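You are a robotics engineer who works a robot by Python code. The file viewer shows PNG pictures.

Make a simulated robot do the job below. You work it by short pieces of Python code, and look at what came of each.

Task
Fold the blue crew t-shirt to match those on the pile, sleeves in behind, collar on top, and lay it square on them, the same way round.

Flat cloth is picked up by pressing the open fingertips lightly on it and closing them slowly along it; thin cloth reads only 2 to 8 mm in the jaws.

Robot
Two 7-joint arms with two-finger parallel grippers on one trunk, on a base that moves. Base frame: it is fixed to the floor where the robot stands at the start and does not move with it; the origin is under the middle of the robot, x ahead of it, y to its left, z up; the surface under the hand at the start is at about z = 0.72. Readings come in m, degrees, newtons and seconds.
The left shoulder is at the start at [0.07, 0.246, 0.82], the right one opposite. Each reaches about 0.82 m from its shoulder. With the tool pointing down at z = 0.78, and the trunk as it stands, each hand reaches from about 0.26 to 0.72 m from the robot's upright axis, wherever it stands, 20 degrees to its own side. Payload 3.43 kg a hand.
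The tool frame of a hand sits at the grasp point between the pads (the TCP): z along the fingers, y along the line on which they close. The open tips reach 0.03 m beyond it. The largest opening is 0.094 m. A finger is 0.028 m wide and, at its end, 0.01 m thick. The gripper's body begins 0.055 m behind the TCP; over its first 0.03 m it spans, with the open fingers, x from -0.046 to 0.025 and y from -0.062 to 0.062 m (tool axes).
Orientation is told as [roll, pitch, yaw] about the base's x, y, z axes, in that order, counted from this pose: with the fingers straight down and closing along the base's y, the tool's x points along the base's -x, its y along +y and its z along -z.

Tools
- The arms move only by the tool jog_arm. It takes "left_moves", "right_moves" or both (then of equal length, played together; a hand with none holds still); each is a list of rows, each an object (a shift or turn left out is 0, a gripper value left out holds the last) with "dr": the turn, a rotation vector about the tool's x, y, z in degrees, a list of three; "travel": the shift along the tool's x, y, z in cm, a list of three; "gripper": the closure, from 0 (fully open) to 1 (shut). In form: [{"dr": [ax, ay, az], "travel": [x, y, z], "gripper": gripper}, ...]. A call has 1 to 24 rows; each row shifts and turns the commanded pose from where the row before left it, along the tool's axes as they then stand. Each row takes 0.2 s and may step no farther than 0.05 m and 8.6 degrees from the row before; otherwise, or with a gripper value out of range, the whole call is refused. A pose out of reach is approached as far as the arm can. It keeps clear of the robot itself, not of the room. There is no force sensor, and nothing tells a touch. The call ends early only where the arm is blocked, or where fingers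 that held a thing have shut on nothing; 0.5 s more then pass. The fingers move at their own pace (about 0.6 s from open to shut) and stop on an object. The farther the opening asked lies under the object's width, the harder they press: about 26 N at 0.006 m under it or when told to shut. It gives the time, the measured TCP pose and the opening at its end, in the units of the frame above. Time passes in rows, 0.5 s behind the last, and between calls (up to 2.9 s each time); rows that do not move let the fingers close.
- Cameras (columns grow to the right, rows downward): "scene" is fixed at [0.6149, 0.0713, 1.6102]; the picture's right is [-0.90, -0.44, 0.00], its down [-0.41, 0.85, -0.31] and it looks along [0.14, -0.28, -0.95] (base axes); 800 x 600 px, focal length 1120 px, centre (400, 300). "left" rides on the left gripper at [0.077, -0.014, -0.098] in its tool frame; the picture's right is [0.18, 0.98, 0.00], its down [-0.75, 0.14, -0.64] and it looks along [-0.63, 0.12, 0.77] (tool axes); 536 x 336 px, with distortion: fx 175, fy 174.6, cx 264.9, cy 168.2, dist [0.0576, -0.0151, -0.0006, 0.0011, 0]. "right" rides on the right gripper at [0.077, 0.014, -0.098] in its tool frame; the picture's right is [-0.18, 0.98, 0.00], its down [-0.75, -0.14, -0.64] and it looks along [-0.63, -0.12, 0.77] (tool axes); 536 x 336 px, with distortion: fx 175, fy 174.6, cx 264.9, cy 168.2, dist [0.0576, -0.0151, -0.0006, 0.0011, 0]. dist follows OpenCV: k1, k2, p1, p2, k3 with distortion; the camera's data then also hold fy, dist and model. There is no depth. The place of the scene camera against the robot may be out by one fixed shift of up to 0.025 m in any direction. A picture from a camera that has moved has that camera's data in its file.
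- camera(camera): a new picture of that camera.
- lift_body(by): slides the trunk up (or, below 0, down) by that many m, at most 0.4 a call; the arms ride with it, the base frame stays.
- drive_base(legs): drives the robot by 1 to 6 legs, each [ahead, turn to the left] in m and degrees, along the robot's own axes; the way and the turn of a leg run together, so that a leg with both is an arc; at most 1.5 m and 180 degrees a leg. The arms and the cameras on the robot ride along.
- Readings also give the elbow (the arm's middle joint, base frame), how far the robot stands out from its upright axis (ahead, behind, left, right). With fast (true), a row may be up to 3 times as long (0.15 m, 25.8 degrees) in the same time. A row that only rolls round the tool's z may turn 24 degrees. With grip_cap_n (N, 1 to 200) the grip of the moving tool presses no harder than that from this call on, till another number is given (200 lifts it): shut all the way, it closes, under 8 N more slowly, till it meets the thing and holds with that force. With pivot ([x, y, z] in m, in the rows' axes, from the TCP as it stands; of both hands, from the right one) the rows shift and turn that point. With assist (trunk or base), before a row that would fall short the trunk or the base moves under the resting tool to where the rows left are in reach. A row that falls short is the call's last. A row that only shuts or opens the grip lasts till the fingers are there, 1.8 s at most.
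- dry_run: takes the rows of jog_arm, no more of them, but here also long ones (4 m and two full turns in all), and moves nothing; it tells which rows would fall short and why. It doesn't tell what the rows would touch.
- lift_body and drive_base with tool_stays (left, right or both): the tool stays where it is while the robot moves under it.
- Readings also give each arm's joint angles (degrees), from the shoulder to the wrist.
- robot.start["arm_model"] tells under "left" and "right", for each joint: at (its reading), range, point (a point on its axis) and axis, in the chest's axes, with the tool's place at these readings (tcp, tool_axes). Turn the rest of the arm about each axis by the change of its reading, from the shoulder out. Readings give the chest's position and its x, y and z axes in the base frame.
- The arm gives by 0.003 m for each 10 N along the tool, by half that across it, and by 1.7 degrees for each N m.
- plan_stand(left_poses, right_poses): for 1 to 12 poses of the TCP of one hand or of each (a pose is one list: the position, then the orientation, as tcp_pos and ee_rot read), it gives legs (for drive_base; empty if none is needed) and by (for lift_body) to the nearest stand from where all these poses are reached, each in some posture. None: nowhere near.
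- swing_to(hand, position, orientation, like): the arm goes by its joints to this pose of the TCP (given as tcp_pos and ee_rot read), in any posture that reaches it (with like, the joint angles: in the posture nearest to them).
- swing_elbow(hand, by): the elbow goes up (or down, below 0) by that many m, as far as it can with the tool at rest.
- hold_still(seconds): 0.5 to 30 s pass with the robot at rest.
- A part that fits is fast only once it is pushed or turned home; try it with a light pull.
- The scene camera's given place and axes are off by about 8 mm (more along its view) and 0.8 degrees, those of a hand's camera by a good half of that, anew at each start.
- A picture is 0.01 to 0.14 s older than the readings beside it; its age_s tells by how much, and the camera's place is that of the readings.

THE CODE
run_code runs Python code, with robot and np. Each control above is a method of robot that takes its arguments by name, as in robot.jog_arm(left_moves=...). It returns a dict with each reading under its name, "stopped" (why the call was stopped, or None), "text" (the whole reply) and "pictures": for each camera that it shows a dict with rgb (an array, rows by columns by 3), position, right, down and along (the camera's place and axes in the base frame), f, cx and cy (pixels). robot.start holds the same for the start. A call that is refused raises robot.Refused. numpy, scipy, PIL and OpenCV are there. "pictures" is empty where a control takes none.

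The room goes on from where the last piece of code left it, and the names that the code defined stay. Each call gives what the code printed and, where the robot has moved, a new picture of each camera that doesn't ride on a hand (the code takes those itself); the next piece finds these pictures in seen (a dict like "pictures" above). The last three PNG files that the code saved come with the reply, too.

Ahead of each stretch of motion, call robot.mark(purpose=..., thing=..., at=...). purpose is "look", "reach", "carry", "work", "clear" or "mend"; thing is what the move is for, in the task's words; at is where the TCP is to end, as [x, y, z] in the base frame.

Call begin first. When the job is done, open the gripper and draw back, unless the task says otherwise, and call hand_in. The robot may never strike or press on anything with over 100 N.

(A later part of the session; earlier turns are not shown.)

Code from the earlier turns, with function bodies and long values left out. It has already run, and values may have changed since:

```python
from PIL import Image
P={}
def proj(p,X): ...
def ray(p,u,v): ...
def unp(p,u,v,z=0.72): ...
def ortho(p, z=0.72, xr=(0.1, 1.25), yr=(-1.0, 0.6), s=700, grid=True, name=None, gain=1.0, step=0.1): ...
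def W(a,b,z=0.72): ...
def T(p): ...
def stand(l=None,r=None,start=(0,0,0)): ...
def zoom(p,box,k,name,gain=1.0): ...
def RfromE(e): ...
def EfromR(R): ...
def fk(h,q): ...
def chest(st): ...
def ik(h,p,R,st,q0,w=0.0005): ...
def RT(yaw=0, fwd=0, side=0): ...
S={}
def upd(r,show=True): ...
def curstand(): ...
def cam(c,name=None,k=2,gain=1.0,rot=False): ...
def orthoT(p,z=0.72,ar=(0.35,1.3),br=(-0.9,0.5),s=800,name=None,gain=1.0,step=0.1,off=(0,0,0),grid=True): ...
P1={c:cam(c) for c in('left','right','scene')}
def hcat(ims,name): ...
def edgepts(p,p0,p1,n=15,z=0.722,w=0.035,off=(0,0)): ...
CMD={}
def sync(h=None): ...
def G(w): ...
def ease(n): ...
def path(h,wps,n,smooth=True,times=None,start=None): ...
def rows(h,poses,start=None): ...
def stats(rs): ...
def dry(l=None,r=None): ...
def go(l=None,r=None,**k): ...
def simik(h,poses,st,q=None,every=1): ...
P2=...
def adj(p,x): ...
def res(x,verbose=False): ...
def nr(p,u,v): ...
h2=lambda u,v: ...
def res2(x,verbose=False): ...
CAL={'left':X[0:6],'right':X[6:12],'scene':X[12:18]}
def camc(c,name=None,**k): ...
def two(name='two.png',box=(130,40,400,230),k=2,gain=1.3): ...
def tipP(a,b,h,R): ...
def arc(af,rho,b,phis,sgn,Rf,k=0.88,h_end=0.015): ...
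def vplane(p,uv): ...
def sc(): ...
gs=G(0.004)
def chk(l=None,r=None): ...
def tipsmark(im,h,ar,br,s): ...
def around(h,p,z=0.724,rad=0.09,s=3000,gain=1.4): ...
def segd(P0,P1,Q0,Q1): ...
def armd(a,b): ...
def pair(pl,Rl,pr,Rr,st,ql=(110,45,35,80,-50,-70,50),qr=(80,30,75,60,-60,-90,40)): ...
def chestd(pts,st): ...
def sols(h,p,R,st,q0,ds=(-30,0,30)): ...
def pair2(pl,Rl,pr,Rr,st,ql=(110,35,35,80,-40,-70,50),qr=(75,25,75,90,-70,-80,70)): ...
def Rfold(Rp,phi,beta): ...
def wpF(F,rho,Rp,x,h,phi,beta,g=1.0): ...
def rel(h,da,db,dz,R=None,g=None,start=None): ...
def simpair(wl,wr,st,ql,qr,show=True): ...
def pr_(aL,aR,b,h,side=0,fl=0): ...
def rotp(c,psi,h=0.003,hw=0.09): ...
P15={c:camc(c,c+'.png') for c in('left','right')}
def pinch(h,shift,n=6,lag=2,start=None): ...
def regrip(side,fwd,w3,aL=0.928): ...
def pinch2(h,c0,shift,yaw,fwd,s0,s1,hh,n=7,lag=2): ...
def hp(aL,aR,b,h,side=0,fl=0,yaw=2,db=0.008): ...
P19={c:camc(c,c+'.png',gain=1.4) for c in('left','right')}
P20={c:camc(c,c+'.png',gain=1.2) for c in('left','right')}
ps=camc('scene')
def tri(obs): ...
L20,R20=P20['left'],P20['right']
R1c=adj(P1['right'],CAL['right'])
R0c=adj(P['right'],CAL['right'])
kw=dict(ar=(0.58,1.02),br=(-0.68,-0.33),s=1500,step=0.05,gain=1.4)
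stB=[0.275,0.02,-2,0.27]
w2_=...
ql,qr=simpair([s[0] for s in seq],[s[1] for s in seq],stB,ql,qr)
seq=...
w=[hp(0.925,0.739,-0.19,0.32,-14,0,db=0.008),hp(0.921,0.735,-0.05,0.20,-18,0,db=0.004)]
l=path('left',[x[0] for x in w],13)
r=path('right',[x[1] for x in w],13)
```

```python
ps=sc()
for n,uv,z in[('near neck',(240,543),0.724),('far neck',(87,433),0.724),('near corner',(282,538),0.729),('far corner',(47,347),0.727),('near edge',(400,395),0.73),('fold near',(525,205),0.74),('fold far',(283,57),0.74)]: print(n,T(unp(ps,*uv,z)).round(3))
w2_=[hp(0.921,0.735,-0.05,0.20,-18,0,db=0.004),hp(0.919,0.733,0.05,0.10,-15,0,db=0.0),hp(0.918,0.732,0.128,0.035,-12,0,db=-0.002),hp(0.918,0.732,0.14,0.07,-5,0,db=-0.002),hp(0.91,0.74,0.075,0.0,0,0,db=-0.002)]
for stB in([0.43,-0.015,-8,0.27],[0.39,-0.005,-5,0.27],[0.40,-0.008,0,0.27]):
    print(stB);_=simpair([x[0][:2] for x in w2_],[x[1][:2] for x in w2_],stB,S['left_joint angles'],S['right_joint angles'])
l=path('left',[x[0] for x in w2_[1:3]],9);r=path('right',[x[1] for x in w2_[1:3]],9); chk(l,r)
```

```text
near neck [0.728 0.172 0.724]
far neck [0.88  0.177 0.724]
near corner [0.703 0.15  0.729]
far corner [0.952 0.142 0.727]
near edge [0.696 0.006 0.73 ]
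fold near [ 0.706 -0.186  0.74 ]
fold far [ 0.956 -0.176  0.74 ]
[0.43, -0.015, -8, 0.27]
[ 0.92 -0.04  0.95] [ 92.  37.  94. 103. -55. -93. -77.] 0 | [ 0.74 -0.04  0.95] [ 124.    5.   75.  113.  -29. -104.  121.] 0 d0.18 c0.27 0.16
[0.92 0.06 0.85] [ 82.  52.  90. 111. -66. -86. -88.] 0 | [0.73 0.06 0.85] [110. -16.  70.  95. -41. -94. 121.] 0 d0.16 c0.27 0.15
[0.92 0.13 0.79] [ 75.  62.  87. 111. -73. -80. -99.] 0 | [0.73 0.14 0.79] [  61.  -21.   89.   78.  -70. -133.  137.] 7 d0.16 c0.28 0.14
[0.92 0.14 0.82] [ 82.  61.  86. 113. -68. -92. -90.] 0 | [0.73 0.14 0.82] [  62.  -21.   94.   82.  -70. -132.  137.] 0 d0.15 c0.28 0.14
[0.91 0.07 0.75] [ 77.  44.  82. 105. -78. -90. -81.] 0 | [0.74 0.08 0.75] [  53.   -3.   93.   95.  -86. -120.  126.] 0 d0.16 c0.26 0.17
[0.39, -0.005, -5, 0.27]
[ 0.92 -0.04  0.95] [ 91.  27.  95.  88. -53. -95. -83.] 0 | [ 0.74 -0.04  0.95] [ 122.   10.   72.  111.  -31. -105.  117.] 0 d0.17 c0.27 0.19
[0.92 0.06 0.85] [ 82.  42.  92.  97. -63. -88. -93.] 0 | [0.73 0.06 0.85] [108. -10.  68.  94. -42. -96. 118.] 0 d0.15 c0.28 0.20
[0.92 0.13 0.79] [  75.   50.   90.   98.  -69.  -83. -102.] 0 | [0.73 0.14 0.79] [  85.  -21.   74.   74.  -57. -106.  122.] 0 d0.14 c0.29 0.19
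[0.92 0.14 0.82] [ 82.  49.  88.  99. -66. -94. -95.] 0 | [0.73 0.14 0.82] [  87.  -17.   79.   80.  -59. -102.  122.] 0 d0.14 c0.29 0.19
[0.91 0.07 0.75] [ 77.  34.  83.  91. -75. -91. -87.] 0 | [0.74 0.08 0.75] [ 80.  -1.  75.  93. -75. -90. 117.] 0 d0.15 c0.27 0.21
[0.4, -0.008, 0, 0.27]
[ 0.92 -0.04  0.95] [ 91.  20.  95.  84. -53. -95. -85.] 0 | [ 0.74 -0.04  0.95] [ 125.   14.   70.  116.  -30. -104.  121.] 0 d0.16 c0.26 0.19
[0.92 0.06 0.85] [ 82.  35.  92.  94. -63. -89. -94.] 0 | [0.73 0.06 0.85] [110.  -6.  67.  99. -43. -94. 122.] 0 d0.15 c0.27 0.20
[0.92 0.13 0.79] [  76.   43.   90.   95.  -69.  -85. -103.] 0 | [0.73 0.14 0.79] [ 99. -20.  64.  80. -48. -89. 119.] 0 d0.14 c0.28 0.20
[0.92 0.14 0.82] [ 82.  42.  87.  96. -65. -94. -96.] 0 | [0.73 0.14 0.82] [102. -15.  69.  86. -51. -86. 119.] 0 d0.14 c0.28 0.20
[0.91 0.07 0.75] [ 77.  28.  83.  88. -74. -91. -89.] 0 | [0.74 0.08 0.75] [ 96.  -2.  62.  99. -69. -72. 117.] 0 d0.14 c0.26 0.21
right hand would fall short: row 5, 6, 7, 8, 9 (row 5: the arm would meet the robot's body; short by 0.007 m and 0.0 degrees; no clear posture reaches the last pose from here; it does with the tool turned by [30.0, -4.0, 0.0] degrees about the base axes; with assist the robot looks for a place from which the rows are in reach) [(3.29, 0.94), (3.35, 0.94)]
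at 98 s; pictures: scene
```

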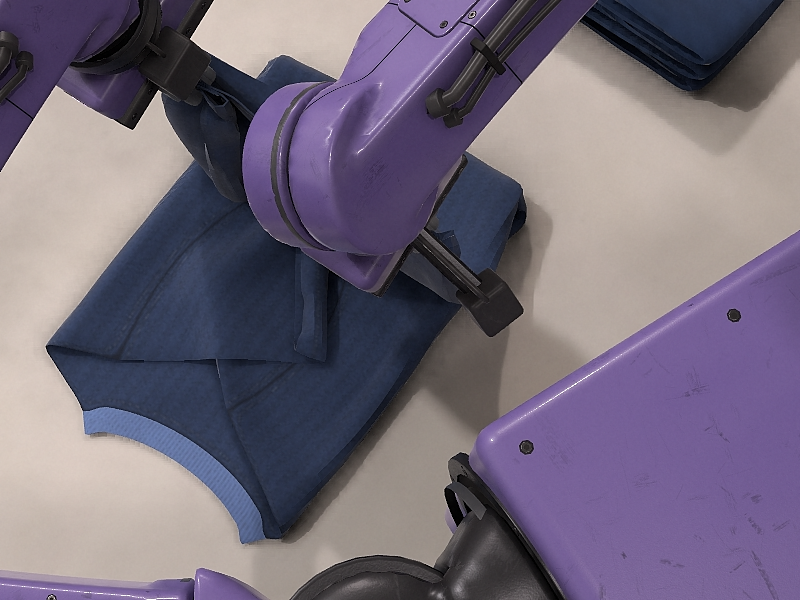

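```python
o=upd(robot.drive_base(legs=[[-0.035,19]],tool_stays='both'))
if o['stopped']: print(o['text'])
sync()
for tl in(-15,-8,0,6):
    w=[hp(0.919,0.733,0.045,0.105,(tl-18)/2,0,yaw=1,db=0.0),hp(0.917,0.731,0.118,0.04,tl,0,yaw=0,db=-0.003)]
    l=path('left',[x[0] for x in w],10);r=path('right',[x[1] for x in w],10)
    e=hp(0.917,0.731,0.14,0.05,tl,0,yaw=0,db=-0.003)
    print(tl,end=' ')
    if chk(l+[e[0]],r+[e[1]]): break
else: raise SystemExit
TLh=tl
go(l,r)
P21={c:camc(c,c+'.png',gain=1.3) for c in('left','right')}
```

```text
t 102.0 stopped None
left T [ 0.9219 -0.0388  0.9512] rot [17.9, -0.9, 171.9] open 0.0057 q [91.7, 23.9, 94.6, 86.9, -52.8, -94.5, -83.7] elb [0.76 0.31 1.1 ]
right T [ 0.7347 -0.0422  0.9504] rot [-17.6, 0.5, -8.4] open 0.0046 q [123.6, 11.6, 71.1, 113.7, -30.5, -103.8, 119.1] elb [ 0.7  -0.3   1.24]
stand [ 0.397 -0.008 -2.786  0.27 ]
-15 every row is in reach [(2.83, 0.51), (2.89, 0.5)]
t 104.4 stopped None
left T [0.917  0.1236 0.7914] rot [14.9, 0.0, 169.8] open 0.0057 q [74.3, 47.9, 91.6, 97.6, -68.7, -82.6, -105.3] elb [0.7  0.42 1.03]
right T [0.7311 0.1274 0.7908] rot [-15.2, -0.3, -10.2] open 0.0046 q [95.6, -22.6, 66.5, 76.8, -47.7, -98.1, 122.8] elb [ 0.72 -0.13  1.1 ]
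stand [ 0.397 -0.007 -2.809  0.269]
left err mm [-0.  -0.7  0.4] deg [ 0.1  0.  -0.1]
right err mm [ 0.1  0.1 -0.2] deg [ 0.2 -0.3 -0. ]
at 105 s; pictures: scene, left.png, right.png
```

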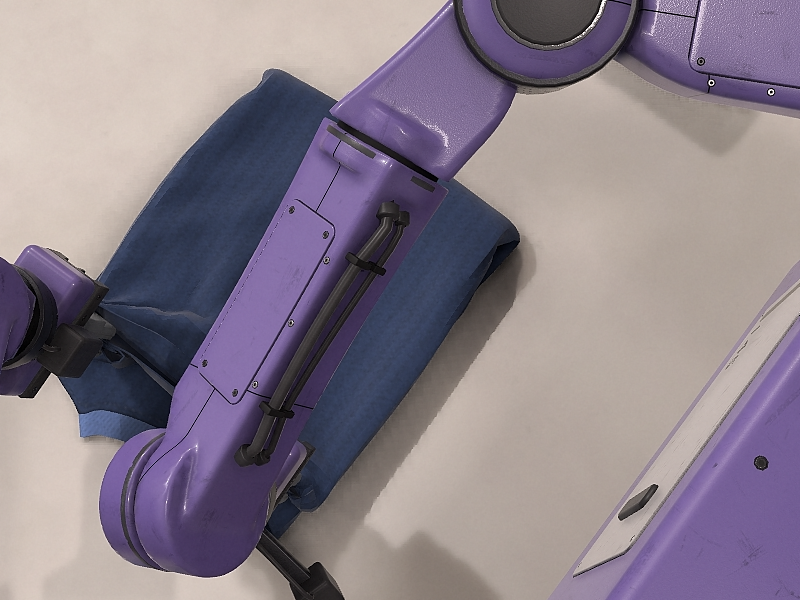

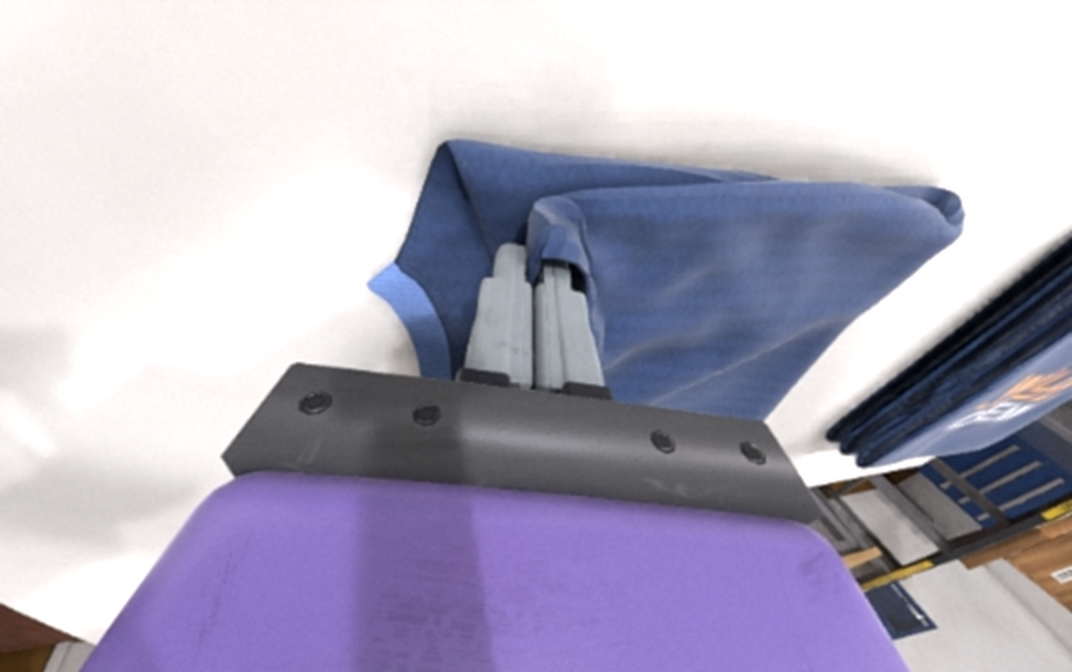

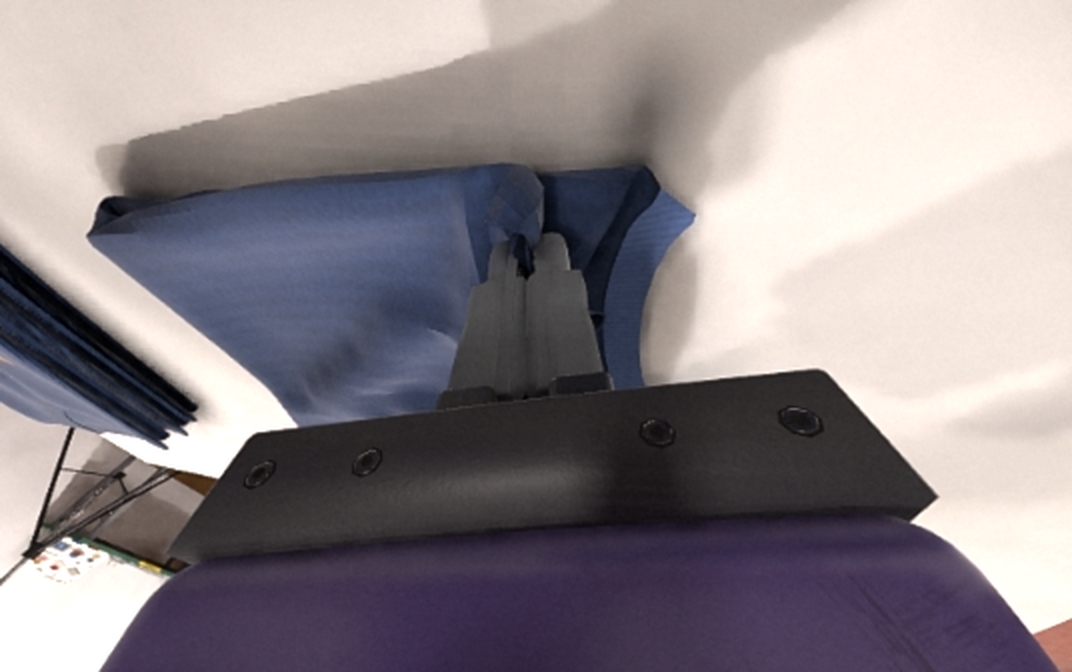

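```python
ps=sc()
for n,uv,z in[('far neck',(81,436),0.724),('near corner',(281,540),0.729),('fold near',(519,238),0.742),('fold near2',(455,181),0.742),('fold far',(272,69),0.742),('fold far2',(335,101),0.742),('near side',(400,400),0.745),('far side',(180,160),0.745)]: print(n,T(unp(ps,*uv,z)).round(3))
print([T(unp(P21['left'],*h2(*uv),z)).round(3) for uv,z in[((445,141),0.726),((368,286),0.724)]],[T(unp(P21['right'],*h2(*uv),z)).round(3) for uv,z in[((644,167),0.726),((695,216),0.724)]])
print(tri([(P21['right'],h2(87,237)),(ps,(519,238))]))
```

```text
far neck [0.882 0.181 0.724]
near corner [0.703 0.152 0.729]
fold near [ 0.694 -0.158  0.742]
fold near2 [ 0.766 -0.168  0.742]
fold far [ 0.955 -0.161  0.742]
fold far2 [ 0.893 -0.168  0.742]
near side [0.692 0.012 0.745]
far side [ 0.963 -0.046  0.745]
[array([0.957, 0.146, 0.726]), array([0.887, 0.181, 0.724])] [array([0.709, 0.158, 0.726]), array([0.73 , 0.178, 0.724])]
(array([ 0.7003, -0.1522,  0.7546]), [8.4, 8.4])
at 105 s; pictures: none, as the robot has not moved
```

```python
w=[hp(0.915,0.733,0.137,0.026,-11,0,yaw=0,db=-0.005)]
l=path('left',[x[0] for x in w],4);r=path('right',[x[1] for x in w],4)
g3=G(0.03)
def gset(x,g): return (x[0],x[1],g)
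w=[hp(0.915,0.733,0.146,0.028,-9,0,yaw=0,db=-0.005)]
l+=path('left',[gset(x[0],g3) for x in w],3,start=l[-1]);r+=path('right',[gset(x[1],g3) for x in w],3,start=r[-1])
w=[hp(0.913,0.735,0.152,0.07,-4,0,yaw=0,db=-0.005),hp(0.907,0.743,0.10,0.075,0,0,yaw=0,db=0)]
l+=path('left',[gset(w[0][0],g3),gset(w[1][0],gs)],7,start=l[-1]);r+=path('right',[gset(w[0][1],g3),gset(w[1][1],gs)],7,start=r[-1])
assert chk(l,r)
go(l,r)
P22={c:camc(c,c+'.png',gain=1.3) for c in('left','right')}
```

```text
every row is in reach [(1.82, 1.88), (1.95, 1.99)]
t 108.3 stopped None
left T [0.9071 0.0995 0.8274] rot [-0.1, 0.1, 169.8] open 0.0034 q [84.0, 38.6, 85.4, 98.1, -65.6, -99.1, -86.6] elb [0.73 0.38 1.06]
right T [0.7427 0.0995 0.8272] rot [0.2, -0.1, -10.2] open 0.0046 q [93.8, -3.4, 75.3, 95.7, -61.7, -88.8, 121.5] elb [ 0.74 -0.23  1.1 ]
stand [ 0.397 -0.008 -2.802  0.273]
left err mm [ 0.1 -0.5  0.4] deg [ 0.1  0.1 -0.1]
right err mm [-0.3 -0.5  0.2] deg [-0.2 -0.1 -0.1]
at 108 s; pictures: scene, left.png, right.png
```

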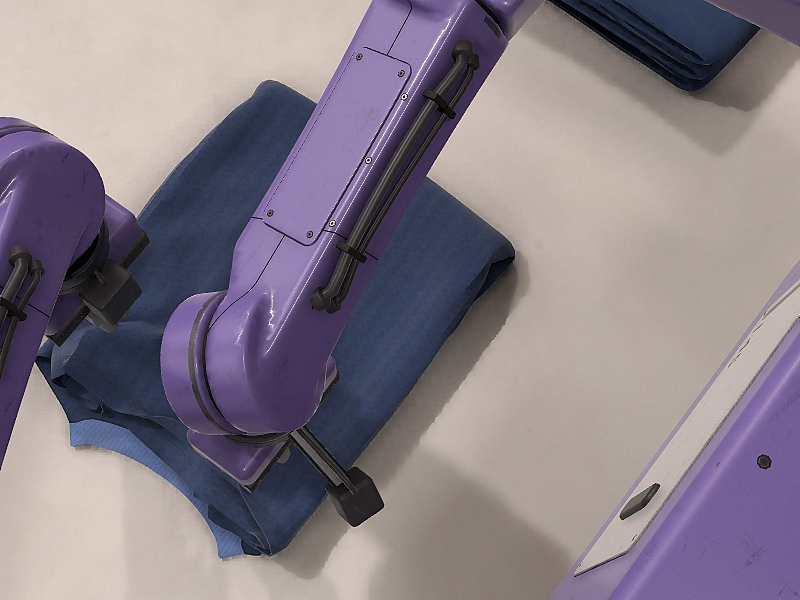

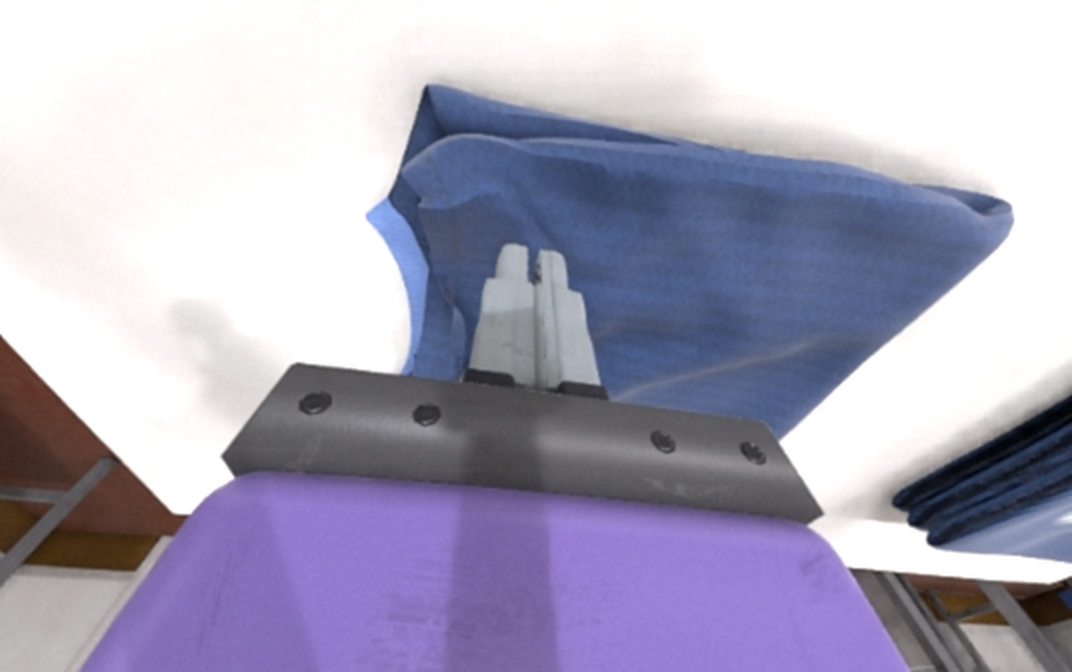

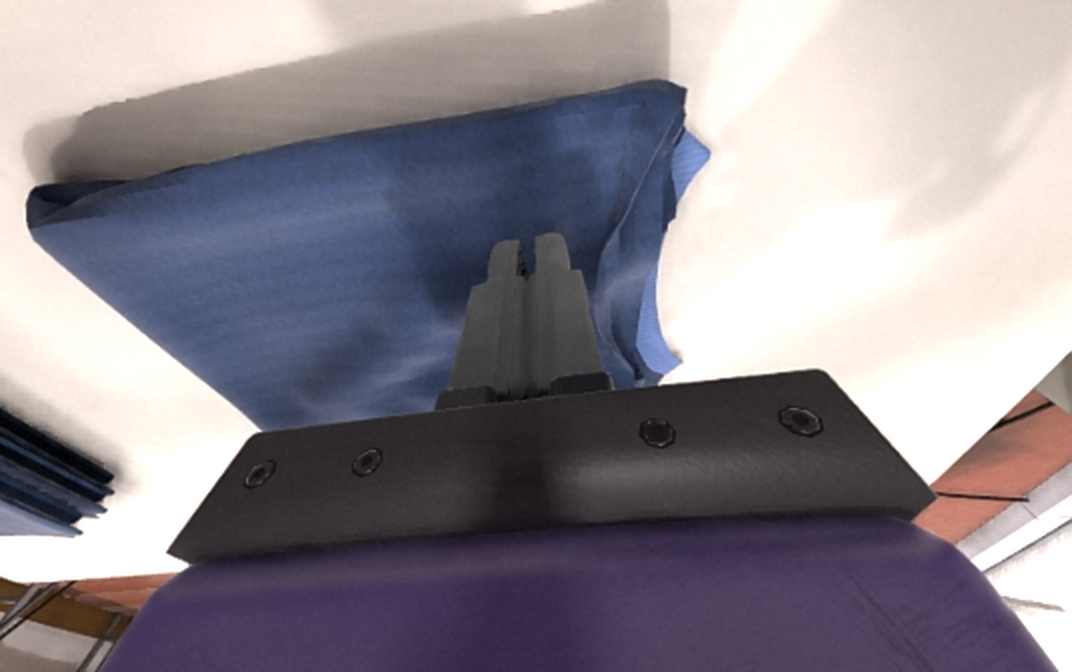

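```python
ps=sc()
orthoT(ps,z=0.73,ar=(0.64,1.02),br=(-0.22,0.24),s=2200,step=0.05,gain=2.0,name='a.png')
kw=dict(ar=(0.66,1.0),br=(0.02,0.22),s=2400,step=0.05,gain=1.5)
hcat([orthoT(P22['left'],z=0.732,**kw),orthoT(P22['right'],z=0.732,**kw)],'b.png')
```

```text
at 108 s; pictures: a.png, b.png
```

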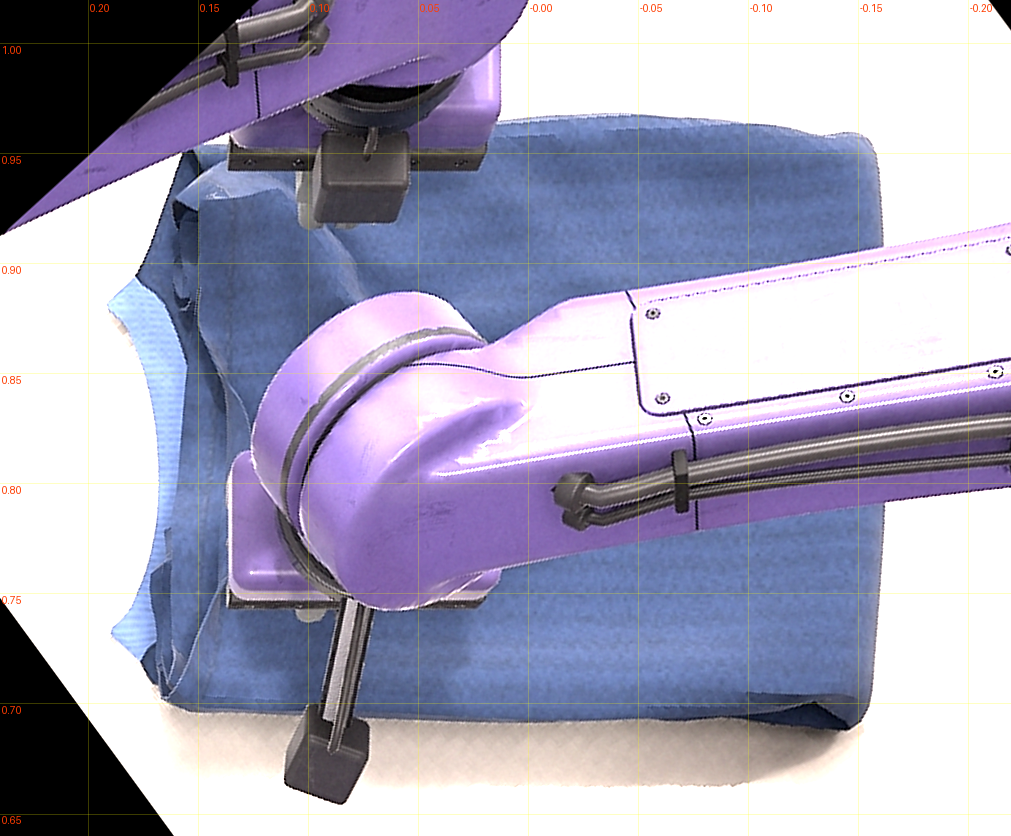

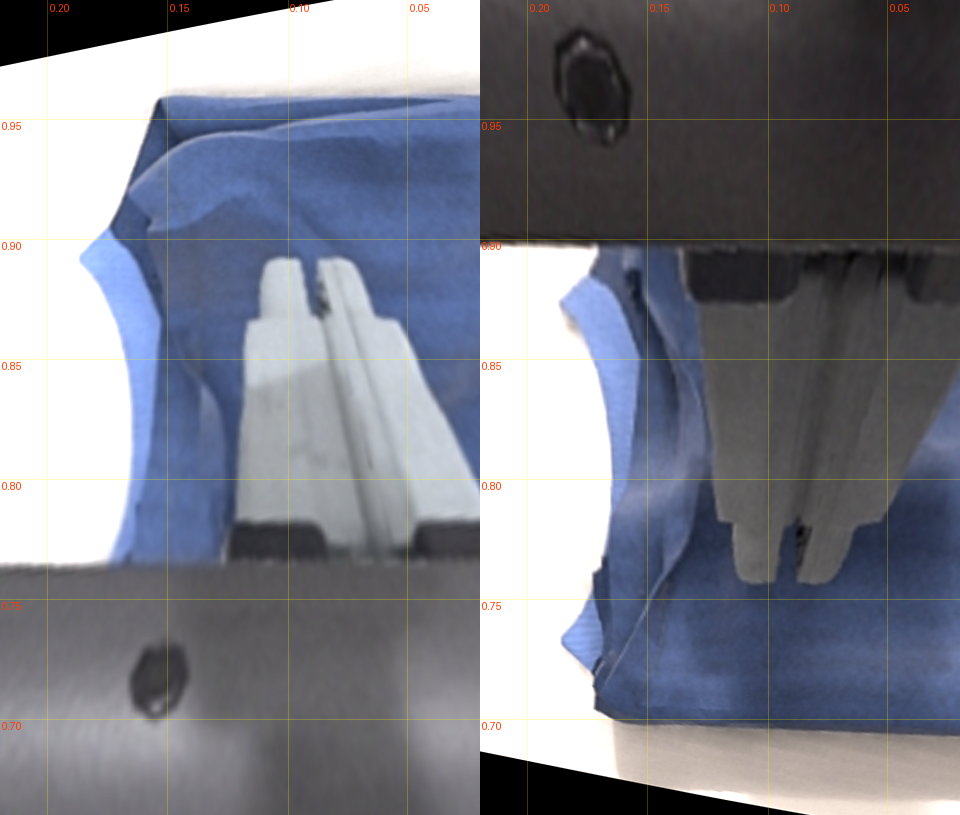

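```python
piv=np.array([0.8275,-0.03]);hw=0.0825
def rotw(psi,h):
    f=np.radians(psi); rad=0.125+0.015*psi/90
    c=piv+rad*np.array([-np.sin(f),np.cos(f)]); d=np.array([np.cos(f),np.sin(f)])
    Rl=RT(psi-180);Rr=RT(psi)
    return (tipP(*(c+hw*d),h,Rl),Rl,gs),(tipP(*(c-hw*d),h,Rr),Rr,gs)
robot.mark(purpose='carry',thing='folded blue crew t-shirt, slid to the table edge to get a finger under it',at=list(W(0.47,0.05,0.757)))
HP=0.005
l=path('left',[rotw(0,0.02)[0],rotw(0,HP)[0]],7,times=[4,7]);r=path('right',[rotw(0,0.02)[1],rotw(0,HP)[1]],7,times=[4,7])
l+=[l[-1]];r+=[r[-1]]
ps_=ease(10)*42
l+=[rotw(p,HP)[0] for p in ps_];r+=[rotw(p,HP)[1] for p in ps_]
assert chk(l,r)
go(l,r)
P23={c:camc(c,c+'.png',gain=1.3) for c in('left','right')}
```

```text
every row is in reach [(1.64, 5.21), (1.64, 5.21)]
t 112.8 stopped None
left T [0.801  0.1229 0.7596] rot [0.5, 0.0, -148.5] open 0.0034 q [78.7, 49.9, 77.3, 119.4, -81.2, -89.3, -36.6] elb [0.69 0.43 1.04]
right T [0.6785 0.0135 0.759 ] rot [0.1, -0.2, 31.7] open 0.0034 q [86.4, 10.7, 68.0, 117.1, -79.5, -84.8, 89.2] elb [ 0.74 -0.3   1.06]
stand [ 0.396 -0.008 -2.802  0.27 ]
left err mm [ 0.5 -0.4  2.6] deg [-0.5 -0.   0.2]
right err mm [0.6 0.6 2. ] deg [-0.1 -0.2 -0. ]
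at 113 s; pictures: scene, left.png, right.png
```

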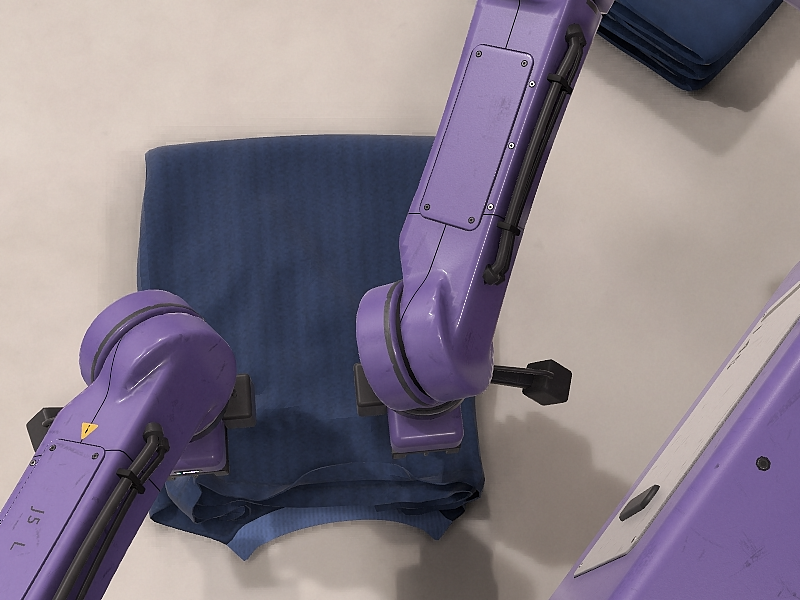

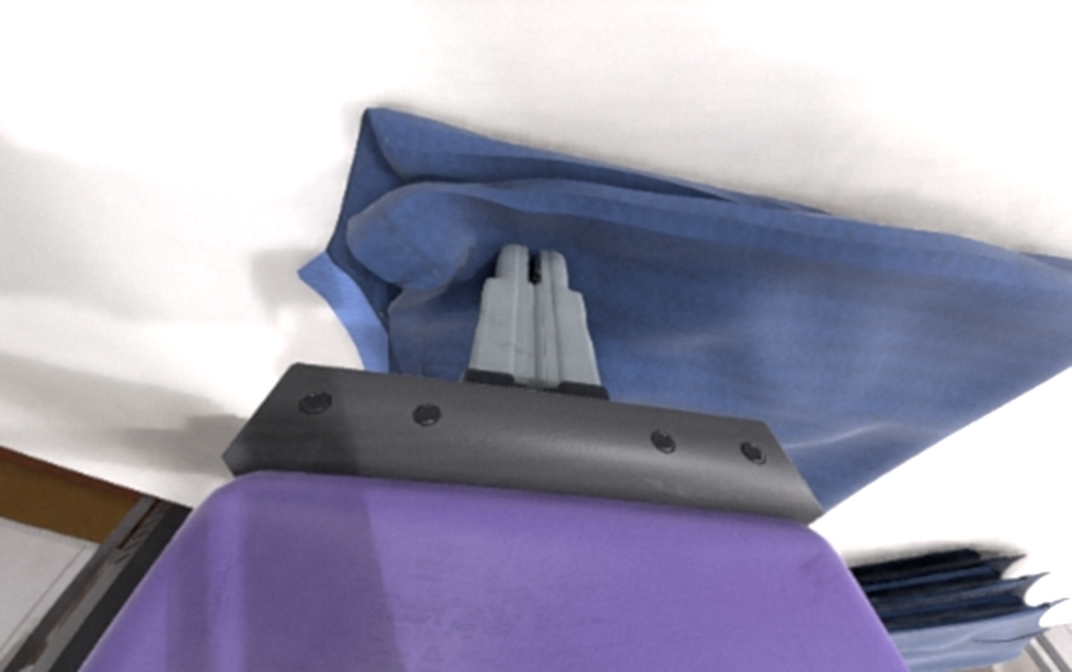

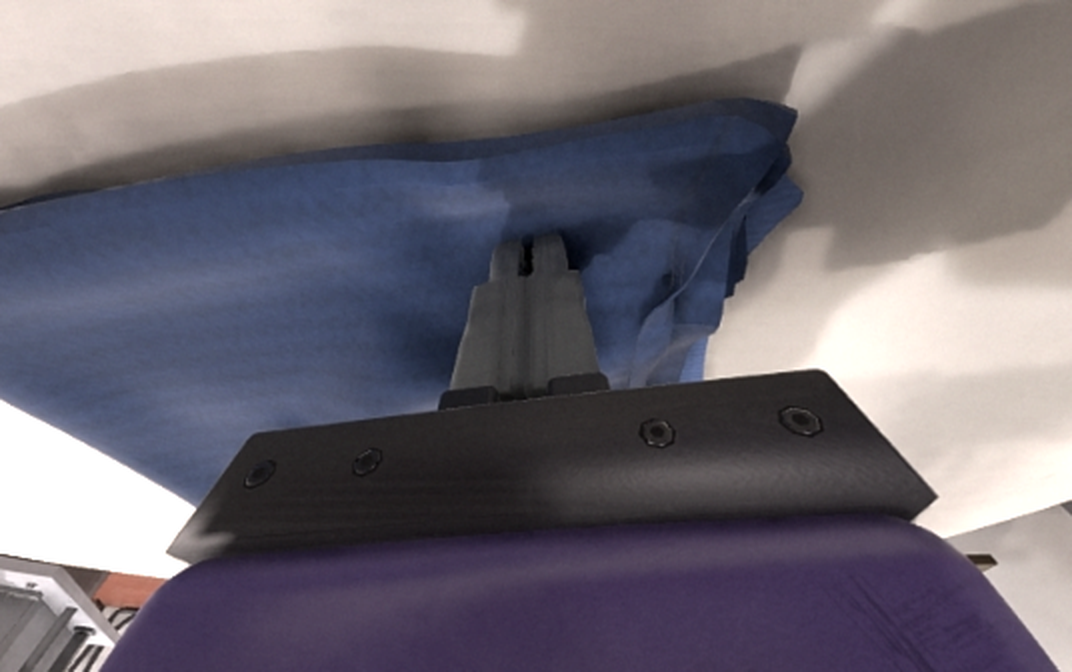

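```python
ps_=42+ease(11)*50
l=[rotw(p,HP)[0] for p in ps_];r=[rotw(p,HP)[1] for p in ps_]
assert chk(l,r)
go(l,r)
ps=camc('scene');orthoT(ps,z=0.73,ar=(0.42,1.02),br=(-0.3,0.24),s=1600,step=0.05,gain=2.0,name='a.png')
P24={c:camc(c) for c in('left','right')}
kw=dict(ar=(0.40,0.8),br=(-0.22,0.16),s=1400,step=0.05,gain=1.3)
hcat([orthoT(P24['left'],z=0.724,**kw),orthoT(P24['right'],z=0.724,**kw)],'b.png')
```

```text
every row is in reach [(1.63, 5.67), (1.53, 5.67)]
t 115.5 stopped None
left T [0.6841 0.0475 0.7594] rot [0.5, 0.0, -98.5] open 0.0034 q [78.8, 35.8, 71.3, 132.0, -86.6, -93.4, 42.9] elb [0.73 0.37 1.03]
right T [ 0.6897 -0.1164  0.759 ] rot [0.0, -0.3, 81.6] open 0.0034 q [88.8, 39.0, 62.7, 132.6, -86.5, -83.1, 26.6] elb [ 0.69 -0.43  1.07]
stand [ 0.396 -0.008 -2.802  0.269]
left err mm [-0.2 -0.1  2.4] deg [-0.5 -0.   0.2]
right err mm [-0.4  1.   2. ] deg [ 0.  -0.3  0.1]
at 116 s; pictures: scene, a.png, b.png
```

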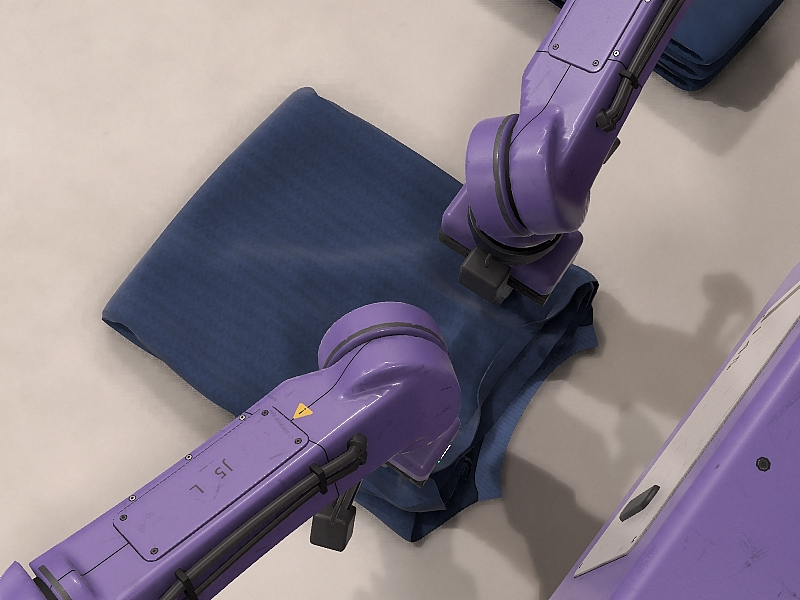

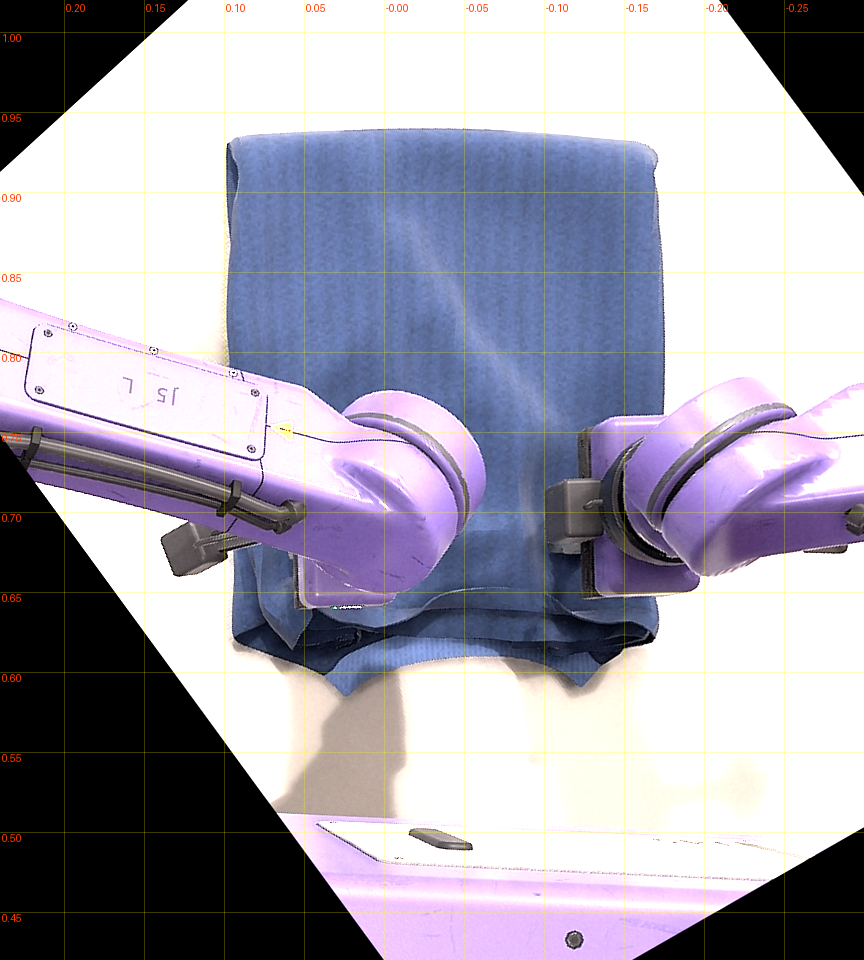

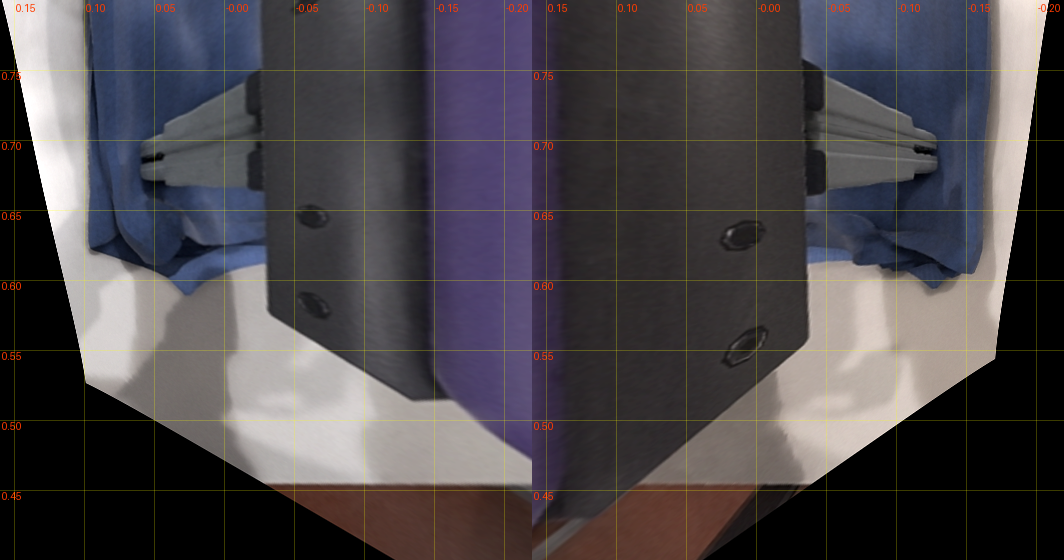

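```python
o=upd(robot.drive_base(legs=[[-0.21,0]]))
if o['stopped']: print(o['text'])
ps=camc('scene');orthoT(ps,z=0.724,ar=(0.35,0.8),br=(-0.25,0.2),s=2000,step=0.05,gain=2.0,name='a.png')
P25={c:camc(c,c+'.png',gain=1.3) for c in('left','right')}
```

```text
t 117.4 stopped None
left T [0.4735 0.0568 0.7596] rot [0.1, -0.1, -98.6] open 0.0034 q [78.7, 35.9, 71.4, 131.7, -86.2, -93.1, 42.4] elb [0.52 0.38 1.03]
right T [ 0.4789 -0.1073  0.7592] rot [-0.1, -0.2, 81.4] open 0.0034 q [88.9, 39.0, 62.7, 132.6, -86.6, -83.2, 26.6] elb [ 0.48 -0.42  1.07]
stand [ 0.185  0.003 -2.955  0.269]
at 118 s; pictures: scene, a.png, left.png, right.png
```

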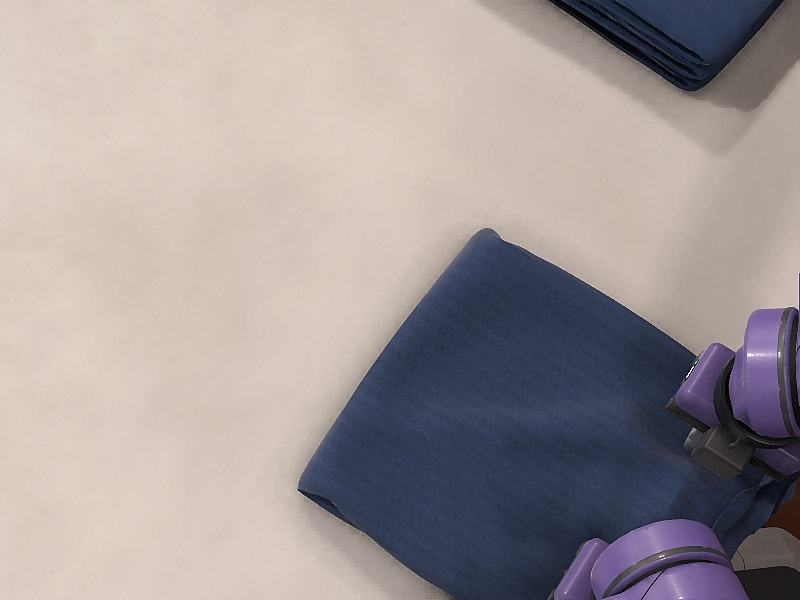

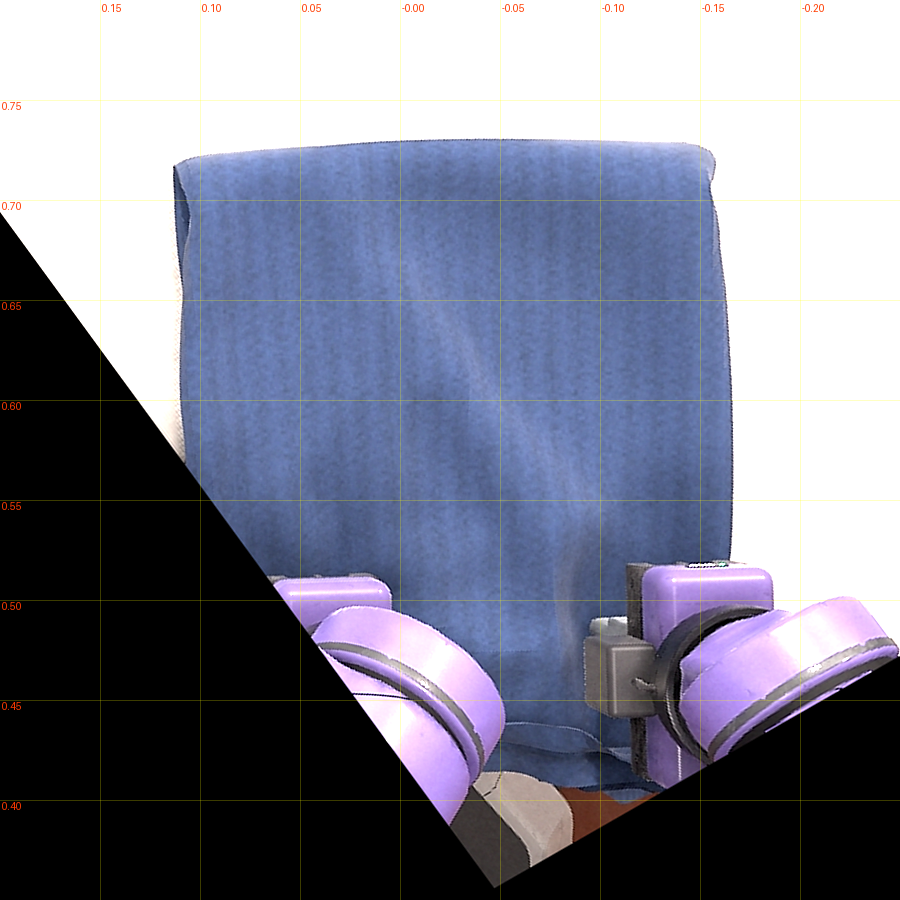

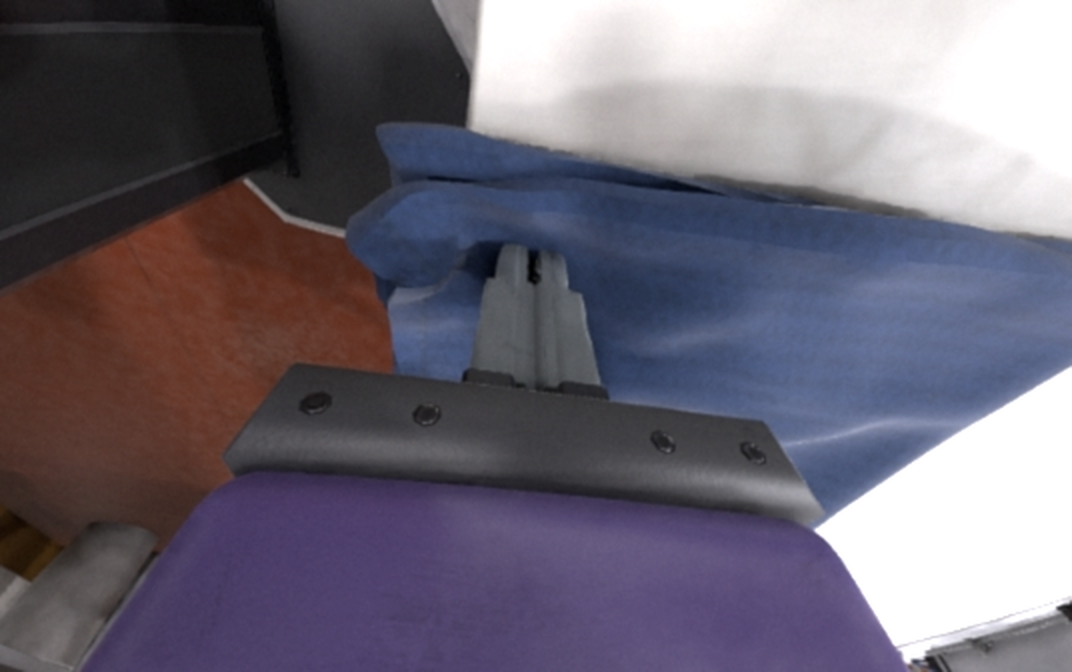

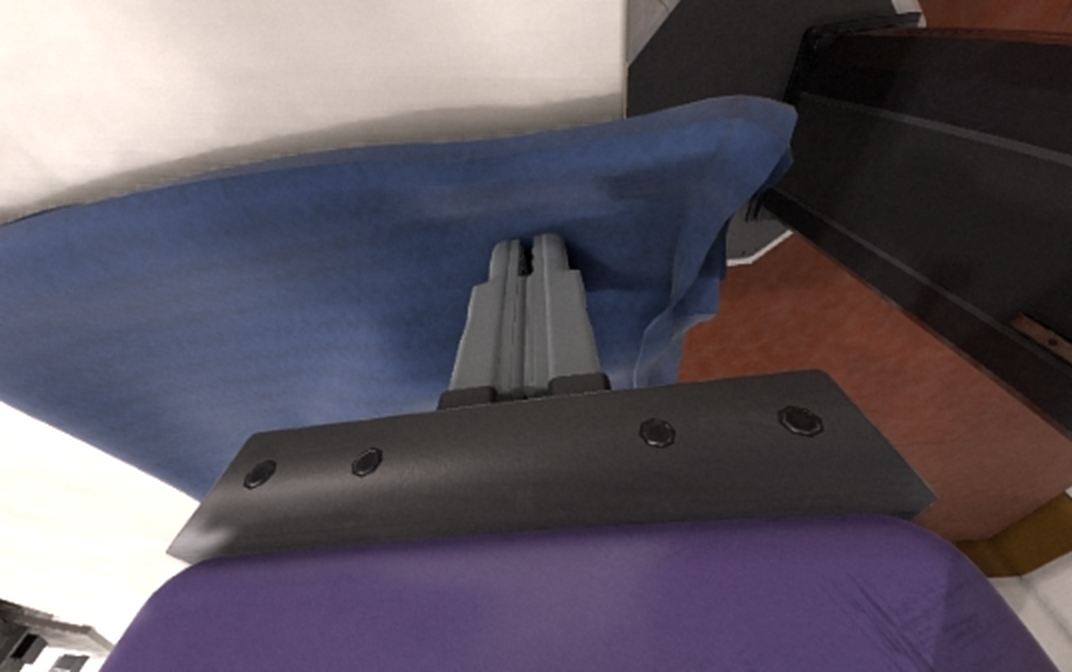

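```python
print('edge',[T(unp(P25['left'],*h2(*uv),0.722)).round(4) for uv in[(481,5),(467,125)]],[T(unp(P25['right'],*h2(*uv),0.722)).round(4) for uv in[(628,5),(627,115)]])
sync()
for h,dz in(('left',0.0026),('right',0.0022)): CMD[h]=rel(h,0,0,-dz)
BL,BR=0.072,-0.135
robot.mark(purpose='reach',thing='collar end of the folded blue crew t-shirt',at=list(W(0.412,BL,0.725)))
l=path('left',[rel('left',0,0,0.035),(W(0.478,BL-0.005,0.83),RT(-90,0),G(0.03))],5);r=path('right',[rel('right',0,0,0.035),(W(0.478,BR+0.01,0.83),RT(90,0),G(0.03))],5)
assert chk(l,r)
go(l,r)
o=upd(robot.drive_base(legs=[[-0.22,3]]))
if o['stopped']: print(o['text'])
sync()
for tl in(85,80,75):
    Rl,Rr=RT(-90,tl),RT(90,tl)
    l=path('left',[(tipP(0.34,BL,0.06,RT(-90,45)),RT(-90,45),G(0.07)),(tipP(0.36,BL,0.0,Rl),Rl,0.0)],15)
    r=path('right',[(tipP(0.34,BR,0.06,RT(90,45)),RT(90,45),G(0.07)),(tipP(0.36,BR,0.0,Rr),Rr,0.0)],15)
    print(tl,end=' ')
    if chk(l+path('left',[(tipP(0.44,BL,-0.005,Rl),Rl,0)],3,start=l[-1]),r+path('right',[(tipP(0.44,BR,-0.005,Rr),Rr,0)],3,start=r[-1])): break
```

```text
edge [array([0.4446, 0.136 , 0.722 ]), array([0.4434, 0.1065, 0.722 ])] [array([ 0.4445, -0.1775,  0.722 ]), array([ 0.4439, -0.1531,  0.722 ])]
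every row is in reach [(1.81, 0.72), (1.82, 0.7)]
t 119.7 stopped None
left T [0.4793 0.0664 0.8323] rot [-0.2, 0.1, -100.3] open 0.03 q [89.1, 39.6, 76.7, 137.5, -70.8, -97.6, 41.6] elb [0.52 0.4  1.08]
right T [ 0.4791 -0.1253  0.8313] rot [0.3, -0.1, 79.7] open 0.03 q [100.1, 45.8, 66.5, 139.7, -71.8, -88.2, 26.3] elb [ 0.45 -0.45  1.12]
stand [ 0.187  0.003 -2.955  0.269]
left err mm [ 1.3 -0.6  2.3] deg [ 0.2  0.1 -0. ]
right err mm [ 1.1 -0.3  1.3] deg [-0.3 -0.1 -0. ]
t 122.0 stopped None
left T [0.2532 0.0869 0.8319] rot [-0.2, 0.2, -97.5] open 0.03 q [89.1, 39.6, 76.7, 137.6, -70.9, -97.6, 41.6] elb [0.28 0.42 1.08]
right T [ 0.2627 -0.1045  0.8313] rot [0.1, 0.0, 82.5] open 0.03 q [100.2, 45.6, 66.4, 139.7, -72.0, -88.2, 26.7] elb [ 0.25 -0.43  1.12]
stand [-0.036  0.009 -0.169  0.269]
85 right hand would fall short: row 4, 5, 6, 7, 8, 9, 10, 11, 12, 13, 14, 15 (row 4: joint 4 at its end (1 is at the shoulder); short by 0.01 m and 6.0 degrees; another posture of the arm reaches the last pose; with assist the robot looks for a place from which the rows are in reach) [(3.27, 7.1), (3.27, 7.09)]
80 right hand would fall short: row 4, 5, 6, 7, 8, 9, 10, 11, 12, 13, 14, 15 (row 4: joint 4 at its end (1 is at the shoulder); short by 0.009 m and 5.0 degrees; another posture of the arm reaches the last pose; with assist the robot looks for a place from which the rows are in reach) [(3.27, 6.68), (3.27, 6.68)]
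75 right hand would fall short: row 4, 5, 6, 7, 8, 9, 10, 11, 12, 13, 14, 15 (row 4: joint 4 at its end (1 is at the shoulder); short by 0.007 m and 4.0 degrees; another posture of the arm reaches the last pose; with assist the robot looks for a place from which the rows are in reach) [(3.27, 6.27), (3.27, 6.26)]
at 122 s; pictures: scene
```

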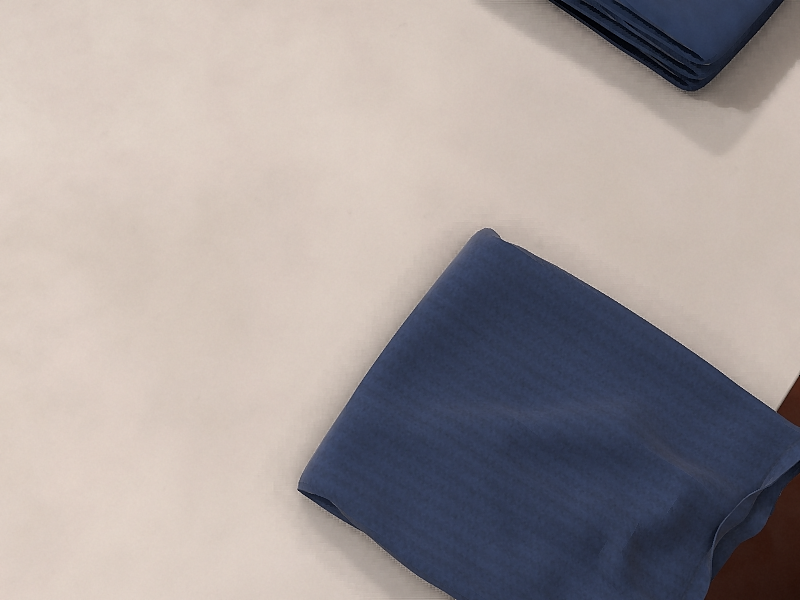

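```python
tl=85
Rl,Rr=RT(-90,tl),RT(90,tl)
l=path('left',[(tipP(0.335,BL,0.025,RT(-90,25)),RT(-90,25),G(0.05)),(tipP(0.36,BL,-0.003,RT(-90,55)),RT(-90,55),G(0.08)),(tipP(0.365,BL,-0.008,Rl),Rl,0.0)],14,times=[1,2,3])
r=path('right',[(tipP(0.335,BR,0.025,RT(90,25)),RT(90,25),G(0.05)),(tipP(0.36,BR,-0.003,RT(90,55)),RT(90,55),G(0.08)),(tipP(0.365,BR,-0.008,Rr),Rr,0.0)],14,times=[1,2,3])
# foremost finger point along the way
print([round(max(T(p+R@np.array([0,s*(0.047*(1-g)+0.012),0.03]))[0] for s in(-1,1)),3) for p,R,g in l])
assert chk(l+path('left',[(tipP(0.44,BL,-0.005,Rl),Rl,0)],3,start=l[-1]),r+path('right',[(tipP(0.44,BR,-0.005,Rr),Rr,0)],3,start=r[-1]))
go(l,r)
P26={c:camc(c) for c in('left','right')}
for c,k in(('left',1),('right',-1)):
    Image.fromarray(np.clip(P26[c]['rgb']*1.3,0,255).astype(np.uint8)).resize((1340,840),Image.LANCZOS).rotate(90*k,expand=True).save(c+'.png')
```

```text
[np.float64(0.295), np.float64(0.314), np.float64(0.335), np.float64(0.354), np.float64(0.368), np.float64(0.377), np.float64(0.385), np.float64(0.389), np.float64(0.39), np.float64(0.386), np.float64(0.383), np.float64(0.378), np.float64(0.374), np.float64(0.37)]
every row is in reach [(3.06, 8.0), (3.06, 8.0)]
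t 125.3 stopped None
left T [0.3344 0.0721 0.717 ] rot [85.1, 0.0, -100.2] open 0.0939 q [59.1, 16.9, 45.9, 108.2, -152.2, -147.9, 96.7] elb [0.27 0.32 0.93]
right T [ 0.3347 -0.1345  0.7169] rot [-85.2, -0.1, 79.6] open 0.0939 q [62.6, 30.1, 39.9, 114.8, -165.0, -141.0, 95.5] elb [ 0.25 -0.37  0.95]
stand [-0.036  0.009 -0.169  0.269]
left err mm [-0.7  0.1  0.4] deg [-0.1  0.1 -0. ]
right err mm [-0.4  0.5  0.3] deg [0.2 0.1 0.1]
at 125 s; pictures: scene, left.png, right.png
```

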